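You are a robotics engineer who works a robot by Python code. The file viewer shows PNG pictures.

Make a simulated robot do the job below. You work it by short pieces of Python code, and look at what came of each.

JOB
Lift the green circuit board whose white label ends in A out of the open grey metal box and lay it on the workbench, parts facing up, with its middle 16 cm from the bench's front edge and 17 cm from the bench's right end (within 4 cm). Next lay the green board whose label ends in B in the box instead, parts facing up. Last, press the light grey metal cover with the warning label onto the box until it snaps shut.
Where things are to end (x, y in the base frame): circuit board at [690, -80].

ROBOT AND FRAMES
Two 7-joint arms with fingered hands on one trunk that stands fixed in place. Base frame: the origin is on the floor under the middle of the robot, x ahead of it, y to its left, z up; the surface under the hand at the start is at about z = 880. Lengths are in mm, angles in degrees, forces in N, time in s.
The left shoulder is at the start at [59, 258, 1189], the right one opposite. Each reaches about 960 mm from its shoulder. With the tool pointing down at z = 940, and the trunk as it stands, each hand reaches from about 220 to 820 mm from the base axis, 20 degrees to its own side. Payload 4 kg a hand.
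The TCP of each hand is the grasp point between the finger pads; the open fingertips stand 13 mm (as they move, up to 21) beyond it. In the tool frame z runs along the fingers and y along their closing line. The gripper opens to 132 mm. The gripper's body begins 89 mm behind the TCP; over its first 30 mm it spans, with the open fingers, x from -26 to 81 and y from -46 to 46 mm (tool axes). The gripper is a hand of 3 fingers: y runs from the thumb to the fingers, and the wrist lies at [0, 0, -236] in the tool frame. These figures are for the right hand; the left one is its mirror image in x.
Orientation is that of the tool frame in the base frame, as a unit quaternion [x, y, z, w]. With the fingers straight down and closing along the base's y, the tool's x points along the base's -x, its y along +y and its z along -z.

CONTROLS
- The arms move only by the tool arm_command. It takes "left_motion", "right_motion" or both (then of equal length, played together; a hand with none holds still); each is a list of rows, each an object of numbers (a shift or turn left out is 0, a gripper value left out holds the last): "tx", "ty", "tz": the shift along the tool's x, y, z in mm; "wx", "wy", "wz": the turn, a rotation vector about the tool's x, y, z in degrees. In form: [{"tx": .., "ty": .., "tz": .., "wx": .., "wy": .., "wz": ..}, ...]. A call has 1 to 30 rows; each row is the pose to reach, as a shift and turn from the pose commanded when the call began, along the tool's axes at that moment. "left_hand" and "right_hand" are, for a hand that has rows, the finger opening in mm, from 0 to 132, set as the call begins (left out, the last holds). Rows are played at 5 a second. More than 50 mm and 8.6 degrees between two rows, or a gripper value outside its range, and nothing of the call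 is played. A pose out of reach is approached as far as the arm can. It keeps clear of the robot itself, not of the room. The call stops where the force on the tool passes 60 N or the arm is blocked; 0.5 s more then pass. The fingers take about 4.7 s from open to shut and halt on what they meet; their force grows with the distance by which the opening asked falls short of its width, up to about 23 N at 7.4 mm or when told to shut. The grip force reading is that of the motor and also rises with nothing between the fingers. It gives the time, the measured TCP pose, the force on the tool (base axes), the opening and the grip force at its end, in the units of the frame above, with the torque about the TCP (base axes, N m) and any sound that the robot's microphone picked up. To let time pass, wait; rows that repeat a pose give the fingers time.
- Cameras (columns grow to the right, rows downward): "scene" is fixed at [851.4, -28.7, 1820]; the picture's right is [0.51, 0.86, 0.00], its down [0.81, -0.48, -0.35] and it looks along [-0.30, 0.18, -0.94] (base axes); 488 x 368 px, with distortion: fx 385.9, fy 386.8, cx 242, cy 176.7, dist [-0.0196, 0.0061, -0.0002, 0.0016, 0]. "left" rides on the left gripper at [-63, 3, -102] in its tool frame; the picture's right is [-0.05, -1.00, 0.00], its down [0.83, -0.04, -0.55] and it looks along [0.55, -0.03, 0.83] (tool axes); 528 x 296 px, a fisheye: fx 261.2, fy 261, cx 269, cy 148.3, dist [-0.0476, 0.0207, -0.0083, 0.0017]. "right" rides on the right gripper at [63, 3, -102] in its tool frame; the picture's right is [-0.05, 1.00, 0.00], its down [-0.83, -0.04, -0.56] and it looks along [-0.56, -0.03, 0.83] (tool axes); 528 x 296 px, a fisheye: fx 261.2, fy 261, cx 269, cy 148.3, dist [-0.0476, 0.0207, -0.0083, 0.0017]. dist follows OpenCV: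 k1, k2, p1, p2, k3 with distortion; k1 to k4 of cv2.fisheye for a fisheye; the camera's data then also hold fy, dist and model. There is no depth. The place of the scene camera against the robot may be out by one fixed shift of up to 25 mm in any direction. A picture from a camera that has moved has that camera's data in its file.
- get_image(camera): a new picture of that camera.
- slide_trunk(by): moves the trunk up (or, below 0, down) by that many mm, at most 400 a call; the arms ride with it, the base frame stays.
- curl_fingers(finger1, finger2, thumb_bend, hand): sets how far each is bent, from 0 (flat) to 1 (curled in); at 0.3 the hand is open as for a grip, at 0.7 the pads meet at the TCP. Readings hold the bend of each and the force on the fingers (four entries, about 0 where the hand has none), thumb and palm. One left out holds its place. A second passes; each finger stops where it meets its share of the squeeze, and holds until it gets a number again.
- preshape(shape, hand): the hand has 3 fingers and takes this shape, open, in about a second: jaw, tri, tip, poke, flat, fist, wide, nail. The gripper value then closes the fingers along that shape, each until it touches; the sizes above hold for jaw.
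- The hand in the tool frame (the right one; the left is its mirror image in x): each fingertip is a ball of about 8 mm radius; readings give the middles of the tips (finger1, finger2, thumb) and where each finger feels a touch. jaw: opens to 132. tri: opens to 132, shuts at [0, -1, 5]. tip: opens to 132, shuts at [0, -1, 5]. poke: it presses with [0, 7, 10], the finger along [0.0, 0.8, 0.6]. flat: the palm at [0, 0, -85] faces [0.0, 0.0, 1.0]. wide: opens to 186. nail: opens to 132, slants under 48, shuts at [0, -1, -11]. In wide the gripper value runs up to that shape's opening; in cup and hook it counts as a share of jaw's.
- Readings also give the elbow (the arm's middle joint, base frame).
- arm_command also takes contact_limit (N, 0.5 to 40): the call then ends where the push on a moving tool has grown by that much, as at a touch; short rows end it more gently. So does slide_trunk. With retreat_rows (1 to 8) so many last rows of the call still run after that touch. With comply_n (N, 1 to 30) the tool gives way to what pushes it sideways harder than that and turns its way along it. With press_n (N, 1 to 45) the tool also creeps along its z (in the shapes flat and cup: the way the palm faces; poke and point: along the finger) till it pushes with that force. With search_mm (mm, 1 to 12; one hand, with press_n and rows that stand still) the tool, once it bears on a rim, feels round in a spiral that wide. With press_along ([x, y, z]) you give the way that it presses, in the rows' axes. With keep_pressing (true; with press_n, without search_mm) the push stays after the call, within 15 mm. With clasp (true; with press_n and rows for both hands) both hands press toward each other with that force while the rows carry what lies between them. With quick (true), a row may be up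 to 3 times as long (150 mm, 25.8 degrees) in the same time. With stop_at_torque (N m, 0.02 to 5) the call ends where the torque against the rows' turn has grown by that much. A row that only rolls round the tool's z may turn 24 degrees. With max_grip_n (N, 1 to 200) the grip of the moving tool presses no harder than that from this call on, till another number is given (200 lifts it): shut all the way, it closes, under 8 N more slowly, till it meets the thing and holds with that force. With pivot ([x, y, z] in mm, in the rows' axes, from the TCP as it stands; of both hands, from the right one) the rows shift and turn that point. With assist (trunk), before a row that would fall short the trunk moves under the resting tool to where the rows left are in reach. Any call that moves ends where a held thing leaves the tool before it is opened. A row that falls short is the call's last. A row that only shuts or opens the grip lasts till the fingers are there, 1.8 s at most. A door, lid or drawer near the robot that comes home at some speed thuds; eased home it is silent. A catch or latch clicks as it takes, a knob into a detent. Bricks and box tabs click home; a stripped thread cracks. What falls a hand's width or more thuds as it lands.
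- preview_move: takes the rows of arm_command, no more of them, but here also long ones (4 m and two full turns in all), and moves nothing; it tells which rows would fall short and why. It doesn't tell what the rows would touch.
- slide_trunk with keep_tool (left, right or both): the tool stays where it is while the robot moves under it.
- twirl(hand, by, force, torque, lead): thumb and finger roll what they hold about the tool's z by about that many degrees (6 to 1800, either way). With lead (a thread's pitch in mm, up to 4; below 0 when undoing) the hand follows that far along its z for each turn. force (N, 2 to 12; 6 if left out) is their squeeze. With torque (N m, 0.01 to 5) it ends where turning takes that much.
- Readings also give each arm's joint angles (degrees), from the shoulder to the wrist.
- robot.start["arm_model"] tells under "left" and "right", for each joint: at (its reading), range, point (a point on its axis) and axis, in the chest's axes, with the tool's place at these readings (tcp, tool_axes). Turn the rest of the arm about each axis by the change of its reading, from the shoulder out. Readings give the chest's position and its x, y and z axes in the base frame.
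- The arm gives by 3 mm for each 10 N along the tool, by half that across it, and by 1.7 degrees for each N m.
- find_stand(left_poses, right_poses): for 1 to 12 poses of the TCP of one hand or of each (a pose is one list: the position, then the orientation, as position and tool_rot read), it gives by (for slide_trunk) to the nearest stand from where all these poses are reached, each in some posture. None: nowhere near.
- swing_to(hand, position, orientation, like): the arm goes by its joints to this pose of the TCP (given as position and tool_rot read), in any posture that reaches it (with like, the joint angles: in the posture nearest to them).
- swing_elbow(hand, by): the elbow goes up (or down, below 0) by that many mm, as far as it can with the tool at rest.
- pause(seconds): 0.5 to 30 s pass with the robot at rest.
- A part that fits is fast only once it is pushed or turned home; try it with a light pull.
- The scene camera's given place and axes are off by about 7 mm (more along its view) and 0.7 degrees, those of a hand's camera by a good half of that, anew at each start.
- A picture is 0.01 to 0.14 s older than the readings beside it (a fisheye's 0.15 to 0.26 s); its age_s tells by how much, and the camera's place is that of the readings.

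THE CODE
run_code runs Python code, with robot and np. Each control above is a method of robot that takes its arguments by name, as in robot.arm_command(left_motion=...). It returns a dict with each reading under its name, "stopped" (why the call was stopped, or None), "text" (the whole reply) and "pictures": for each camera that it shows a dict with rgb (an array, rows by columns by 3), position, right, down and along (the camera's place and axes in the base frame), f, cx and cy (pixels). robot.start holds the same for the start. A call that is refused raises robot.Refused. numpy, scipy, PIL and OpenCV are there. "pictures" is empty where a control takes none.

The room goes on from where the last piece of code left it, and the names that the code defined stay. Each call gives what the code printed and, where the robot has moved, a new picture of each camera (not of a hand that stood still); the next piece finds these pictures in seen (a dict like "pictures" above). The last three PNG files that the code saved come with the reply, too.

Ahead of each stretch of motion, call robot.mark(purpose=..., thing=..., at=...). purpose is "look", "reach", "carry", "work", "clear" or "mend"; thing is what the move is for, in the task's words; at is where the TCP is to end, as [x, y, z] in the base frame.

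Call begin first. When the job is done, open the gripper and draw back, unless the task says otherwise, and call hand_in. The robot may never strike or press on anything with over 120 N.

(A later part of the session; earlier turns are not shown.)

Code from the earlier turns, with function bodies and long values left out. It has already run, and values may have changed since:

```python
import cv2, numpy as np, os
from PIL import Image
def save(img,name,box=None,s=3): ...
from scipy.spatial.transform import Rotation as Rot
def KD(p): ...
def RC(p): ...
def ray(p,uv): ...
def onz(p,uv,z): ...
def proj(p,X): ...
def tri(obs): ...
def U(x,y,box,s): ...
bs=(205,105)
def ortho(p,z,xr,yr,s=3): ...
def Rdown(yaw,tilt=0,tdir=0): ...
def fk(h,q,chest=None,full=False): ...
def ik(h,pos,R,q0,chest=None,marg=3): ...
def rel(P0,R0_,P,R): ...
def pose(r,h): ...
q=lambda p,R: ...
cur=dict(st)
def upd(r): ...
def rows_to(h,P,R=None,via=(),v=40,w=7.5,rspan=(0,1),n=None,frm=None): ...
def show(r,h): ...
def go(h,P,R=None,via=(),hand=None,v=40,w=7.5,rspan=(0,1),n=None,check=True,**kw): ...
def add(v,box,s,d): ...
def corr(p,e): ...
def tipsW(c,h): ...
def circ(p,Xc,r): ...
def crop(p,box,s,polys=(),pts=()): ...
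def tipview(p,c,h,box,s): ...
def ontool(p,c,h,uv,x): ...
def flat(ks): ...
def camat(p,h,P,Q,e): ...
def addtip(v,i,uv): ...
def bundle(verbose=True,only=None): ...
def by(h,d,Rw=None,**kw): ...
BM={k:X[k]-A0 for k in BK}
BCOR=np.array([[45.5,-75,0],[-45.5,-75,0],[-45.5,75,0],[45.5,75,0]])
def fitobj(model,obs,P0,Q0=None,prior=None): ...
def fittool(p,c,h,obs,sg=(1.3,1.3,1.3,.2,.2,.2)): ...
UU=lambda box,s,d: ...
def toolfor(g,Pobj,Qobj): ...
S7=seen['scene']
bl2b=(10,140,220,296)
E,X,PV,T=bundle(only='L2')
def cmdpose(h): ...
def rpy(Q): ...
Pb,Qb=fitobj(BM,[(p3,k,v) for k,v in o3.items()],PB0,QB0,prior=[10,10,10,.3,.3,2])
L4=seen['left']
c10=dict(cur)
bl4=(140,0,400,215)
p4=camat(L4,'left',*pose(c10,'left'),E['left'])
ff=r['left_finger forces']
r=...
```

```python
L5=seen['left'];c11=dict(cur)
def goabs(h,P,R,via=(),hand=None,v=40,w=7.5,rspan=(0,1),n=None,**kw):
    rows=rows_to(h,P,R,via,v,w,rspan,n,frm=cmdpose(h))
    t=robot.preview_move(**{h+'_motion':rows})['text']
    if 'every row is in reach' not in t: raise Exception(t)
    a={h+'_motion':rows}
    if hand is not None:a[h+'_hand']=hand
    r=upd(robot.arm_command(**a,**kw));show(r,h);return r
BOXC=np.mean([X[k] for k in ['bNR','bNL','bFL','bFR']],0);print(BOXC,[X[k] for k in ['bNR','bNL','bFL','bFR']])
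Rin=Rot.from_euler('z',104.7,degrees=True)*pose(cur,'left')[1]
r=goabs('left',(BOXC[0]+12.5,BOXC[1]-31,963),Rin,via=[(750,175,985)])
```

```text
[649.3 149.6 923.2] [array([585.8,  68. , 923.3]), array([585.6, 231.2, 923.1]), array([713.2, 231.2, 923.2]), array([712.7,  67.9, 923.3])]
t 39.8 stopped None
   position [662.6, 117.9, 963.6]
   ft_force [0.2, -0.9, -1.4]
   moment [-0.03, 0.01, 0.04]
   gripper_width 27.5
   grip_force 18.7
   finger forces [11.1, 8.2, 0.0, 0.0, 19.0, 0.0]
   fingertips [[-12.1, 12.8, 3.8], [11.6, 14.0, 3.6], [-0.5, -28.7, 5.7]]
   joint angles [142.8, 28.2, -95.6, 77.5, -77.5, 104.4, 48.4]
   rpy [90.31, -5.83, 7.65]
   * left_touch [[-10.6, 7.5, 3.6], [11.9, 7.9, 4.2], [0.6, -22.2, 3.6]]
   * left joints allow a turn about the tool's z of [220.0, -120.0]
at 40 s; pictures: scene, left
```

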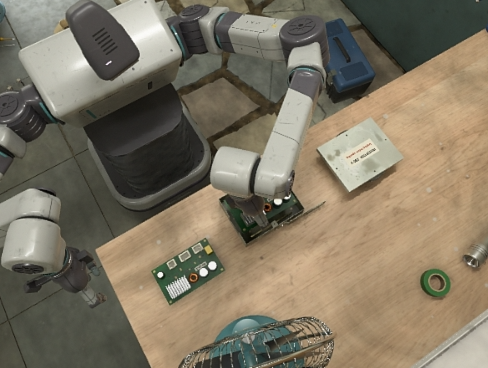

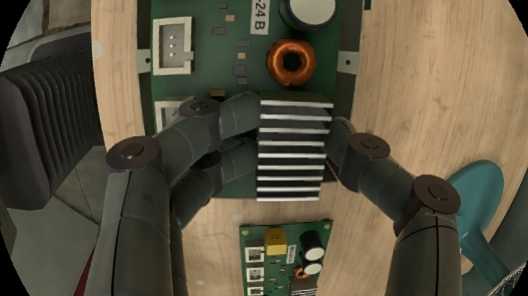

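```python
L6=seen['left'];S12=seen['scene'];c12=dict(cur)
bl6=(120,0,390,215)
save(L6['rgb'],'a.png',bl6,5)
bl6b=(225,206,345,296)
save(L6['rgb'],'b.png',bl6b,8)
bs12=(210,170,330,255)
save(S12['rgb'],'c.png',bs12,11)
```

```text
at 40 s; pictures: a.png, b.png, c.png
```

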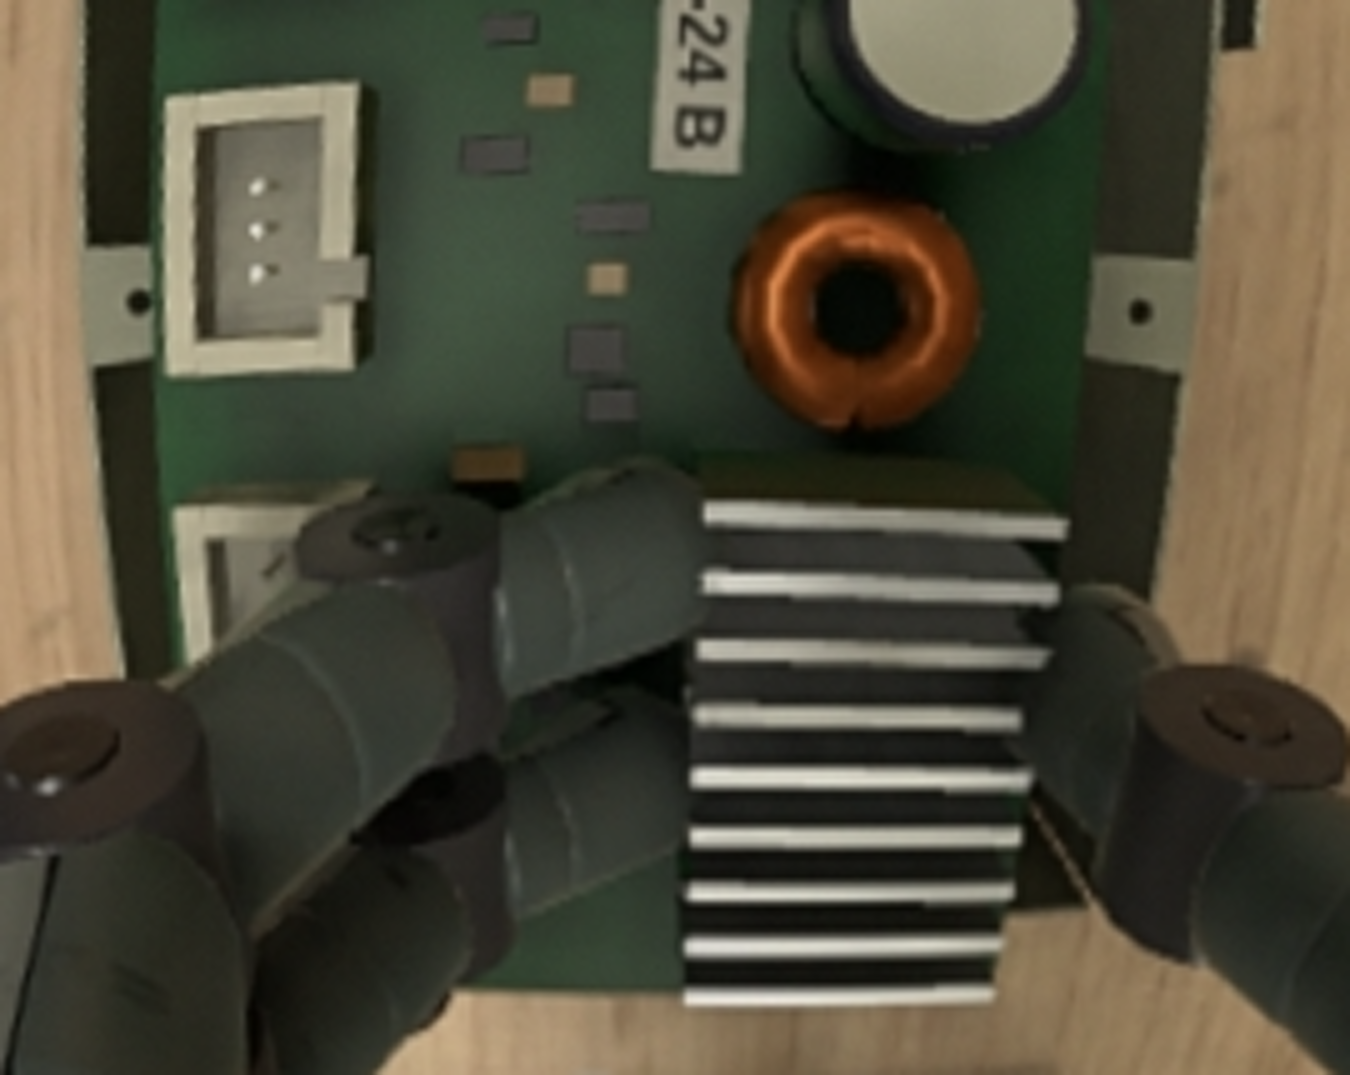

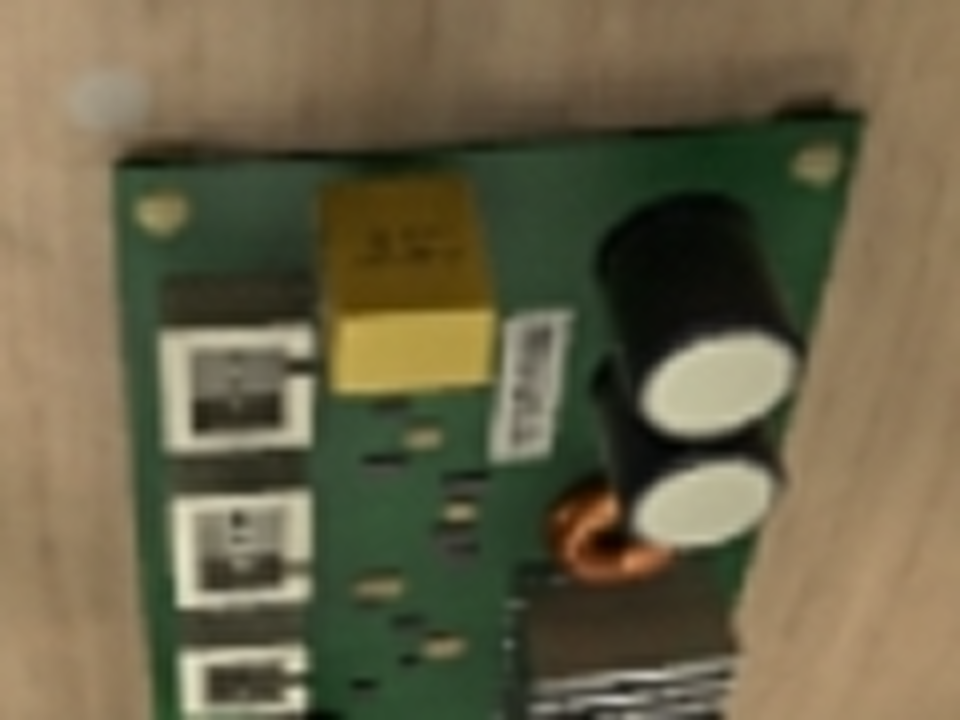

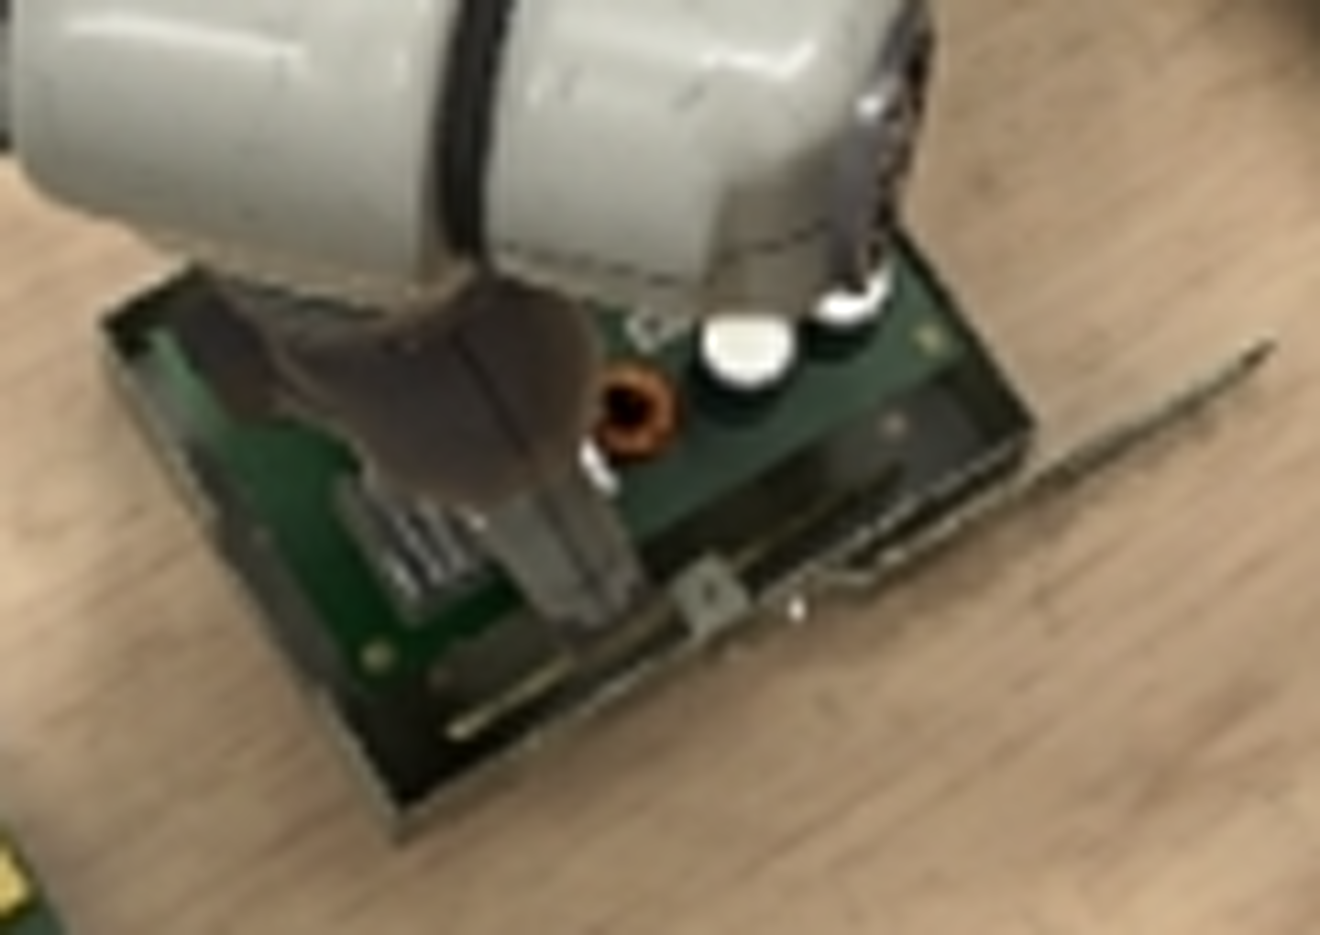

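```python
ob=UU(bl6,5,{'tabN':(139,302),'tabF':(1140,312)});ob.update(UU(bl6b,8,{'t_2':(108,98),'a_NL':(161,214),'a_FL':(817,164),'a_cap2':(718,384),'a_cap1':(703,502),'a_y':(411,350)}))
p6,T6=fittool(L6,c12,'left',ob,sg=(2,2,2,.3,.3,.3))
o6=UU(bl6,5,{'Acoil':(857,308),'Ac2':(262,231),'smd2':(488,463),'smd3':(607,279),'smd4':(551,90),'hs3':(704,513),'hs4':(1066,529),'hs2':(684,996),'hs1':(994,993)})
os_=UU(bs12,11,{'AhFR':(377,655),'AhFL':(930,338),'Acoil':(627,408),'Acap1':(749,342)})
P0_=np.array([649,149,947.])
Pb6,Qb6=fitobj(BM,[(p6,k,v) for k,v in o6.items()],P0_)
Pb6,Qb6=fitobj(BM,[(p6,k,v) for k,v in o6.items()]+[(PV['S0'],k,v) for k,v in os_.items()],P0_)
print(Pb6+Qb6.apply(BCOR))
print('edges',[onz(p6,U(*u,bl6,5),Pb6[2]-0.5) for u in [(156,20),(152,300),(176,640),(1108,100),(1074,480),(560,991)]])
print('walls',[onz(p6,U(*u,bl6,5),923.2) for u in [(82,20),(120,660),(1222,100),(1160,560),(1050,908)]])
print([np.round(proj(PV['S0'],X[k])-U(*u,bs12,11),1) for k,u in {'tabF':(711,595),'bNR':(100,325)}.items()])
```

```text
tool [659.8 117.9 964.2] d [-2.81, 0.05, 0.58, 0.04, -0.04, 0.25] res [0.4 0.5 0.7 0.7 0.5 0.3 0.2 1. ]
fit [645.5 147.2 944.4] yaw,pitch,roll [-0.9 -1.4 -2.2] res [0.6 0.7 2.  0.7 0.4 0.6 0.8 0.8 0.6]
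fit [645.5 147.3 944.5] yaw,pitch,roll [-0.9 -1.6 -2.1] res [0.7 0.8 2.  0.8 0.5 0.6 0.9 0.8 0.5 0.6 0.7 0.5 0.7]
[[689.9  71.7 948.5]
 [598.9  72.9 945.9]
 [601.2 222.8 940.5]
 [692.1 221.6 943.2]]
edges [array([601.3, 179.3, 944. ]), array([600.7, 151.7, 944. ]), array([600.2, 116.5, 944. ]), array([691.9, 172.8, 944. ]), array([692. , 133.5, 944. ]), array([639.4,  72.3, 944. ])]
walls [array([585. , 183.3, 923.2]), array([584.8, 106. , 923.2]), array([714.7, 176.8, 923.2]), array([713.3, 118.7, 923.2]), array([706.1,  67.9, 923.2])]
[array([-0.4, -0.1]), array([-0.2, -0.1])]
at 40 s; pictures: none, as the robot has not moved
```

```python
Rc_=Rot.from_euler('zyx',[0.7,0.8,2.0],degrees=True)
tgt=np.array([648.7,149.5,892.])
Pn=tgt+Rc_.apply(T6[0]-Pb6);d=Pn-T6[0];print(d)
P_,Q_=pose(cur,'left')
d2=d+[0,0,-4]
r=go('left',P_+d2,Rc_*Q_,via=[P_+[d[0]*1.3,d[1]*1.3,0],P_+[d[0],d[1],-4],P_+[d[0],d[1],-10]],rspan=(0,0.5),v=3.5,w=2,contact_limit=3)
```

```text
[  3.8   1.8 -53.7]
t 44.4 stopped stopped in row 20 (left hand): the force on the tool changed by as much as was asked; the commanded pose now lies on the row's line, as far along as the tool got
   position [666.5, 121.1, 909.2]
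   ft_force [-0.2, -0.2, -0.4]
   moment [-0.02, 0.03, -0.01]
   gripper_width 27.5
   grip_force 19.7
   finger forces [11.2, 8.4, 0.0, 0.0, 19.6, 0.1]
   fingertips [[-12.1, 12.8, 3.8], [11.6, 14.0, 3.6], [-0.5, -28.7, 5.7]]
   joint angles [138.9, 28.5, -97.5, 80.2, -80.3, 101.7, 50.3]
   rpy [90.91, -4.97, 9.62]
   * left_touch [[-10.7, 8.1, 4.1], [12.5, 8.0, 3.3], [0.1, -21.9, 4.3]]
   * left joints allow a turn about the tool's z of [220.0, -120.0]
   * stopped in row 20 (left hand) the force on the tool changed by as much as was asked; the commanded pose now lies on the row's line, as far along as the tool got
at 44 s; pictures: scene, left
```

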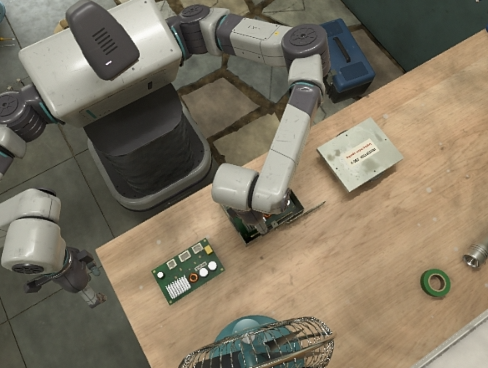

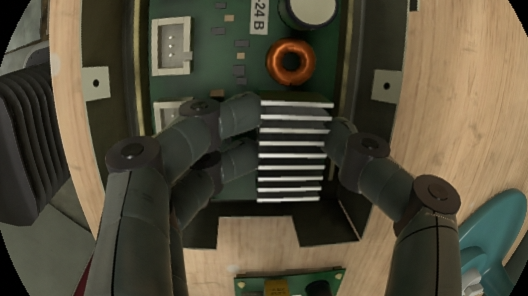

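```python
L7=seen['left'];c13=dict(cur)
robot.mark(purpose='clear',thing='green circuit board B',at=[666,135,985])
r=upd(robot.curl_fingers(finger1=0.645,finger2=0.645,thumb_bend=0.54,hand='left'));show(r,'left');print(r['left_bend'])
if max(r['left_finger forces'])<3:
    P_,Q_=pose(cur,'left')
    r=by('left',(0,25,85),via=[P_+[0,0,45],P_+[0,0,70]],v=16)
```

```text
t 45.6 stopped None
   position [666.8, 121.1, 908.8]
   ft_force [-0.6, 0.0, -0.6]
   moment [0.01, -0.02, 0.03]
   gripper_width 45.4
   grip_force 0.1
   finger forces [0.0, 0.0, 0.1, 0.0, 0.4, 0.0]
   fingertips [[-12.4, 18.7, 4.6], [12.0, 17.8, 4.7], [-0.3, -40.3, 4.1]]
   joint angles [139.0, 28.5, -97.6, 80.3, -80.4, 101.6, 50.4]
   rpy [90.85, -5.22, 9.71]
   * left_mean force [-0.43, 0.09, -0.25]
   * left_touch [None, None, [-0.8, -32.3, 2.9]]
   * right_mean force [0.02, 0.23, -0.08]
[0.64, 0.65, 0.51]
t 47.7 stopped None
   position [666.1, 146.2, 994.1]
   ft_force [-0.3, 0.1, -0.5]
   moment [0.01, -0.02, -0.03]
   gripper_width 40.1
   grip_force 0.1
   finger forces [0.1, 0.1, 0.0, 0.0, 0.1, 0.1]
   fingertips [[-12.1, 17.4, 5.4], [12.5, 18.2, 4.4], [-0.8, -34.6, 4.0]]
   joint angles [147.3, 28.5, -99.1, 74.1, -75.4, 107.1, 44.0]
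   rpy [90.85, -5.22, 9.71]
   * left joints allow a turn about the tool's z of [210.0, -130.0]
at 48 s; pictures: scene, left
```

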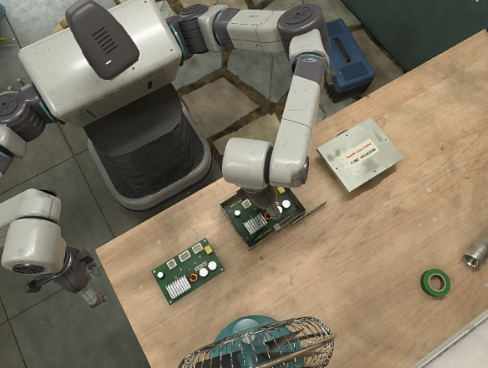

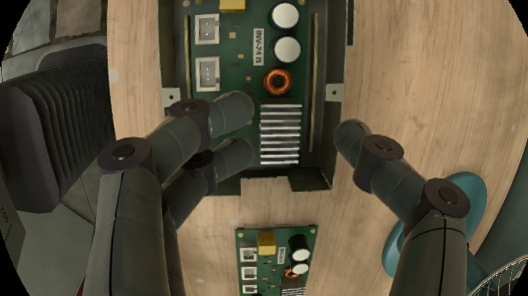

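```python
L8=seen['left'];S14=seen['scene'];c14=dict(cur)
bl8=(145,0,370,210)
save(L8['rgb'],'a.png',bl8,6)
save(L8['rgb'],'b.png',bl6b,8)
Image.fromarray(np.vstack([crop(S14,np.array(bs12),9),crop(S7,np.array(bs12),9)])).save('c.png')
```

```text
at 48 s; pictures: a.png, b.png, c.png
```

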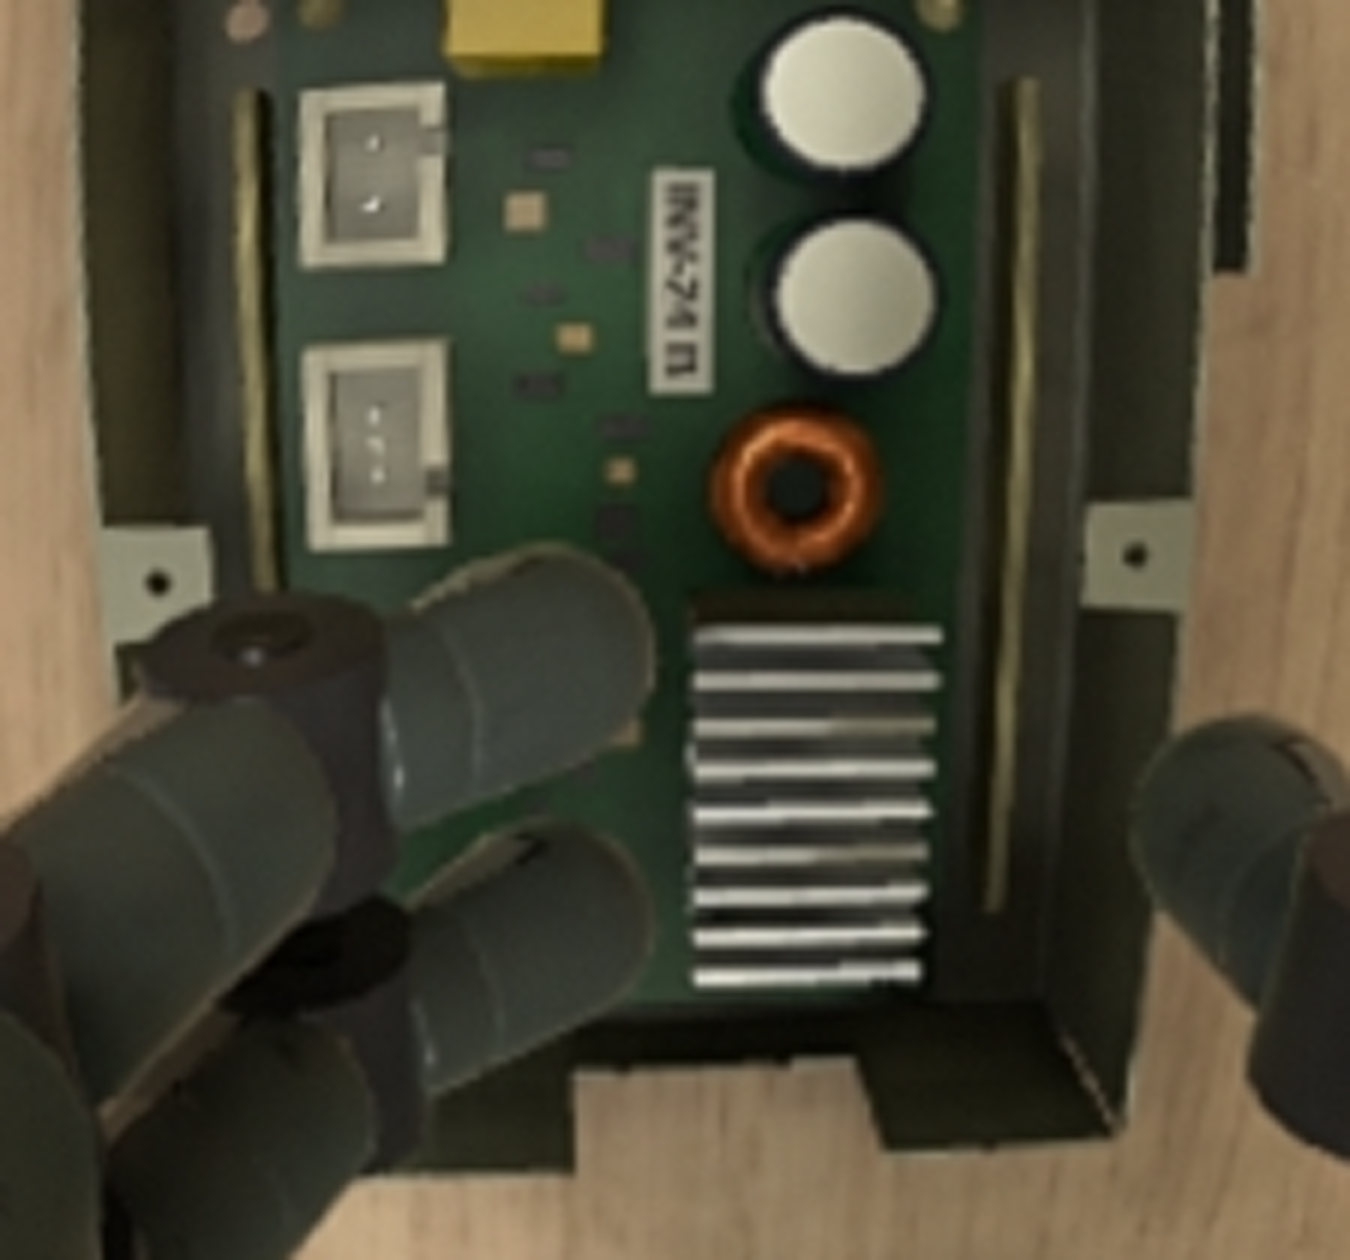

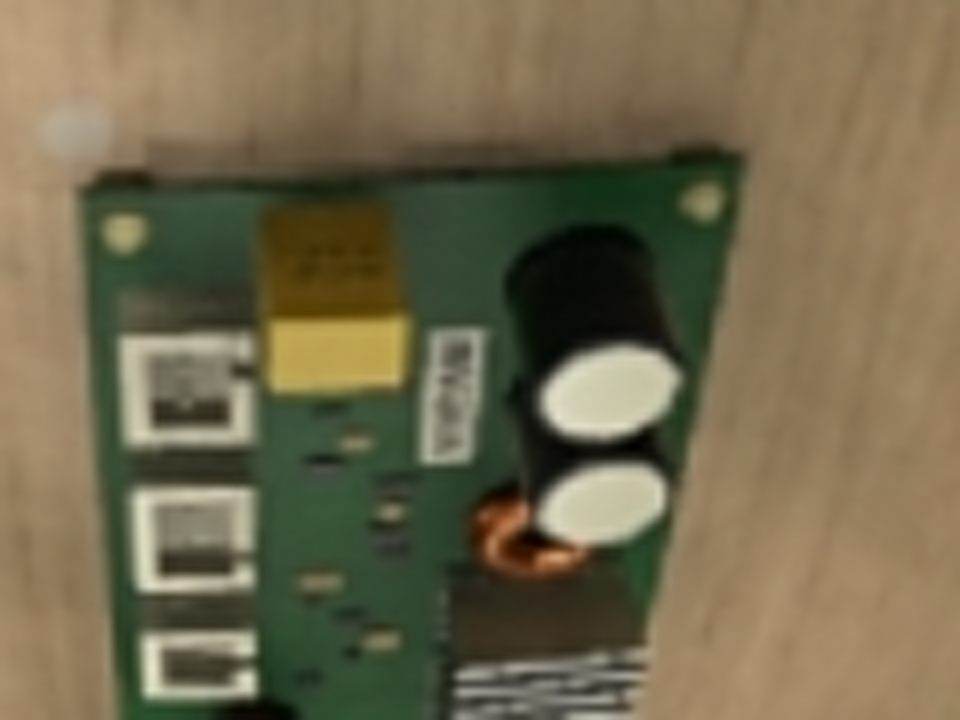

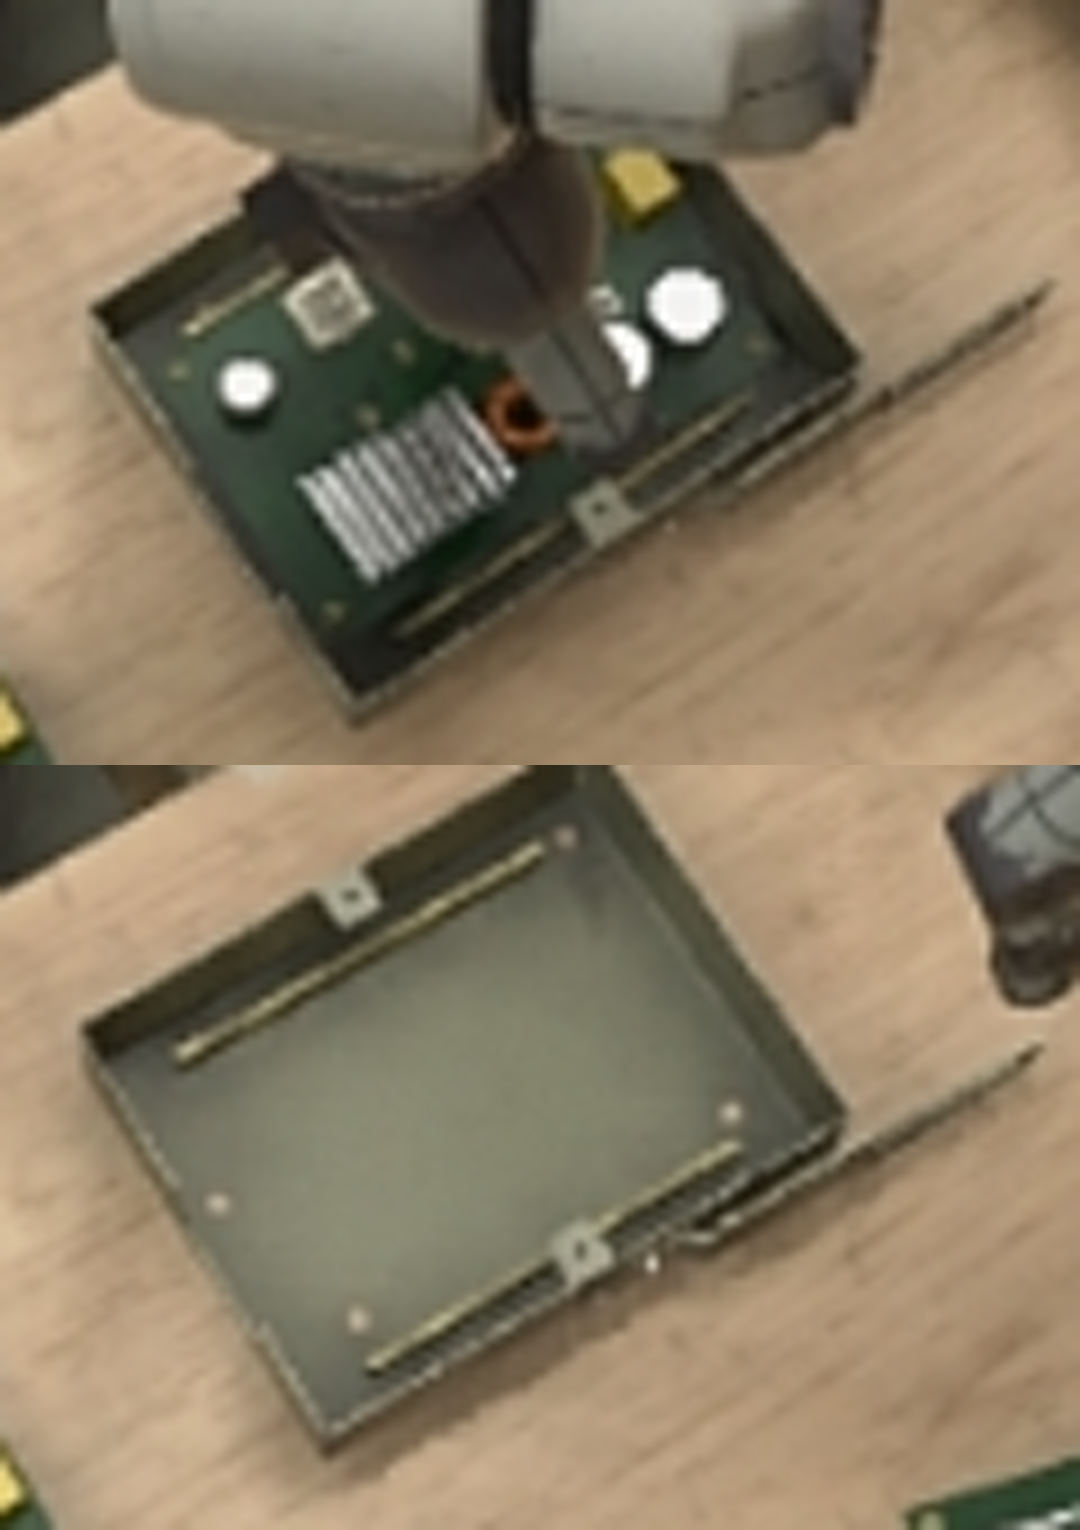

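```python
XK=['bNR','bNL','bFL','bFR','tabN','tabF','railFR','railFL','railNR','pNL','br1','br2']
XM={k:X[k]-BOXC for k in XK};print(XM)
p8,T8=fittool(L8,c14,'left',UU(bl6b,8,{'t_2':(79,132),'a_NL':(124,233),'a_FL':(703,202),'a_cap2':(609,391),'a_cap1':(602,502),'a_y':(338,355)}),sg=(2,2,1.5,.25,.25,.25))
obL=UU(bl8,6,{'tabN':(157,582),'tabF':(1135,555),'bFR':(1122,1140),'railFL':(1025,78),'railFR':(992,912),'pNL':(248,20),'br1':(1254,273)})
obS=UU(bs12,9,{'tabF':(603,511),'bNR':(89,307),'bFL':(862,358),'bFR':(354,708)})
PX,QX=fitobj(XM,[(p8,k,v) for k,v in obL.items()],BOXC,prior=[30,30,30,.05,.05,10])
Pb8,Qb8=fitobj(BM,[(p8,k,v) for k,v in UU(bl8,6,{'Acoil':(796,488),'Ac2':(377,445),'Ac3':(373,174),'smd3':(620,471),'smd4':(574,337),'smd5':(525,211),'hs3':(693,635),'hs4':(943,635),'hs2':(693,978),'hs1':(921,969),'Acap1':(855,297),'Acap2':(843,94),'AhFL':(940,8),'AhNL':(320,5)}).items()],BOXC-[0,0,31])
print('board in box',QX.inv().apply(Pb8-PX),(QX.inv()*Qb8).as_euler('zyx',degrees=True))
PXs,QXs=fitobj(XM,[(PV['S0'],k,v) for k,v in obS.items()],BOXC,prior=[30,30,.05,.05,.05,10])
fitobj(XM,[(PV['S0'],k,v) for k,v in UU(bs12,9,{'tabF':(581,1251-765),'bNR':(80,1029-765),'bFL':(849,1112-765),'bFR':(325,1438-765)}).items()],BOXC,prior=[30,30,.05,.05,.05,10])
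print({k:X[k] for k in X if k[0]=='c'})
# cover skirt depth and the rim of what it rests on
bc=(215,206)
def onplane(p,uv,ax,val):
    d=ray(p,uv);o=p['position'];return o+d*(val-o[ax])/d[ax]
print([onplane(PV['R1'],U(*u,bc,10),1,342.8) for u in [(600,412),(600,342),(145,348),(1085,320)]], onplane(PV['L2'],U(1143,735,bl2b,6),1,342.6))
for z in (915,920,924):
    print(z,[onz(PV['R1'],U(*u,bc,10),z) for u in [(172,580),(172,610),(200,665),(1075,555),(1078,590),(1052,645)]],[onz(PV['S0'],U(*u,bs,6),z) for u in [(786,190),(812,166),(850,150),(998,456),(1035,440),(1070,412)]])
```

```text
{'bNR': array([-63.5, -81.6,   0.1]), 'bNL': array([-63.7,  81.6,  -0.1]), 'bFL': array([63.9, 81.6, -0. ]), 'bFR': array([ 63.4, -81.7,   0.1]), 'tabN': array([-57.6,   0.1,   0.4]), 'tabF': array([56.7, -0.3,  0.4]), 'railFR': array([ 50.2, -59.3, -29. ]), 'railFL': array([ 50.3,  60.4, -29.1]), 'railNR': array([-50.2, -59.2, -29.1]), 'pNL': array([-52.6,  70.7, -40.9]), 'br1': array([70. , 33.8, -2.7]), 'br2': array([70. , 84.8, -2.8])}
tool [664.6 143.7 994.6] d [-1.46, -2.49, 0.53, -0.07, 0.1, -0.1] res [0.6 0.4 0.4 0.1 0.3 0.5]
fit [658.2 149.8 925. ] yaw,pitch,roll [ 2.5 -0.  -0. ] res [0.4 0.6 0.4 1.7 0.7 0.3 2.1]
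fit [655.9 150.1 894.1] yaw,pitch,roll [ 1.5  0.4 -0.6] res [0.3 0.6 0.8 0.3 0.3 0.5 0.4 0.4 0.3 0.7 0.2 0.3 0.2 0.3]
board in box [ -2.3   0.4 -30.9] [-1.   0.4 -0.5]
fit [657.3 148.1 923.2] yaw,pitch,roll [2.7 0.  0. ] res [0.5 0.3 0.4 0.5]
fit [649.1 149.4 923.2] yaw,pitch,roll [0.3 0.  0. ] res [0.3 0.3 0.3 0.5]
{'cNR': array([601.9, 342.6, 936.5]), 'cFR': array([735.8, 343.2, 936.7]), 'cNL': array([600.7, 512.4, 936.7]), 'cFL': array([735.6, 512.9, 936.8]), 'chN': array([611.7, 428.7, 936.7]), 'chR': array([671.9, 352.6, 936.7]), 'chF': array([726.1, 428.5, 936.7]), 'chL': array([672.9, 505.3, 936.8])}
[array([671.5, 342.8, 936.2]), array([671.3, 342.8, 924.1]), array([735.6, 342.8, 924.6]), array([602.8, 342.8, 924.8])] [605.5 342.6 926.6]
915 [array([745.2, 426.3, 915. ]), array([746.8, 437.1, 915. ]), array([745. , 457.8, 915. ]), array([593.1, 427.1, 915. ]), array([591.1, 439.8, 915. ]), array([593.3, 459.9, 915. ])] [array([594.6, 413.6, 915. ]), array([591.1, 430.1, 915. ]), array([593.5, 448.9, 915. ]), array([739.1, 416.5, 915. ]), array([741.6, 434.1, 915. ]), array([739.4, 454.3, 915. ])]
920 [array([743.4, 417.8, 920. ]), array([745.1, 428.3, 920. ]), array([743.2, 448.5, 920. ]), array([594.8, 418.6, 920. ]), array([592.8, 430.9, 920. ]), array([595. , 450.6, 920. ])] [array([596. , 411.1, 920. ]), array([592.6, 427.5, 920. ]), array([594.9, 446.2, 920. ]), array([739.7, 414. , 920. ]), array([742.2, 431.5, 920. ]), array([740. , 451.7, 920. ])]
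924 [array([742.1, 410.9, 924. ]), array([743.6, 421.3, 924. ]), array([741.8, 441.1, 924. ]), array([596.1, 411.7, 924. ]), array([594.1, 423.8, 924. ]), array([596.3, 443.2, 924. ])] [array([597.1, 409.2, 924. ]), array([593.7, 425.5, 924. ]), array([596. , 444.1, 924. ]), array([740.2, 412.1, 924. ]), array([742.6, 429.4, 924. ]), array([740.4, 449.5, 924. ])]
at 48 s; pictures: none, as the robot has not moved
```

```python
CC=np.mean([X[k] for k in ['cNR','cFR','cNL','cFL']],0);print(CC)
CM={k:X[k]-CC for k in ['cNR','cFR','cNL','cFL','chN','chR','chF','chL']}
Rcv=Rdown(90.25)
frm=cmdpose('left')
print(robot.preview_move(left_motion=[rel(*frm,(668.5,428,970),Rcv),rel(*frm,(668.5,428,936),Rcv),rel(*frm,(668.5,428,975),Rcv),rel(*frm,(657.6,148.6,970),Rdown(92.5)),rel(*frm,(657.6,148.6,922),Rdown(92.5))])['text'])
robot.mark(purpose='reach',thing='light grey metal cover',at=[668,428,936])
r=upd(robot.preshape(shape='wide',hand='left'));print(r['left_fingertips'],r['stopped'])
r=goabs('left',(669.5,428,968),Rcv,via=[(668,380,1000)],hand=150)
```

```text
[668.5 427.8 936.6]
every row is in reach
left fingertips at the last pose, as now bent (base frame): [[639.0, 160.0, 917.0], [640.0, 136.0, 917.0], [693.0, 150.0, 918.0]]
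[[-12.3, 99.0, -10.1], [12.3, 99.5, -10.3], [-0.2, -97.3, -10.3]] None
t 52.0 stopped None
   position [668.7, 428.3, 964.7]
   ft_force [-0.2, -0.1, 0.4]
   moment [0.01, 0.0, 0.06]
   gripper_width 150.4
   grip_force 0.0
   finger forces [0.0, 0.1, 0.1, 0.0, 0.0, 0.0]
   fingertips [[-11.8, 81.5, 0.1], [11.4, 83.3, -0.4], [0.1, -84.7, -1.4]]
   joint angles [146.3, 57.8, -101.7, 69.1, -80.0, 109.7, 11.5]
   rpy [90.16, 0.16, -0.0]
   * left joints allow a turn about the tool's z of [180.0, -160.0]
at 52 s; pictures: scene, left
```

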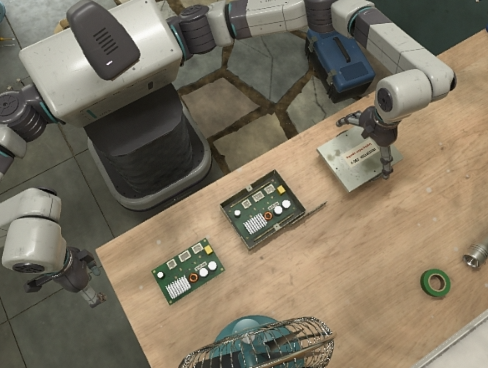

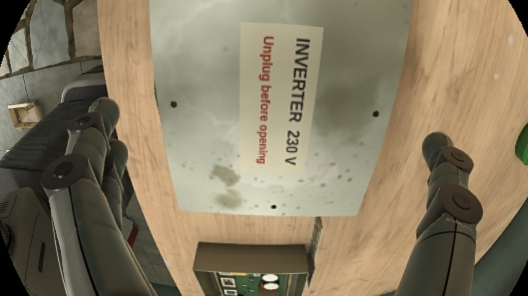

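```python
L9=seen['left'];S15=seen['scene'];c15=dict(cur)
bl9=(140,0,420,296)
save(L9['rgb'],'a.png',bl9,5)
bs15=(210,160,335,255)
save(S15['rgb'],'b.png',bs15,11)
save(L9['rgb'],'c.png',None,3)
```

```text
at 52 s; pictures: a.png, b.png, c.png
```

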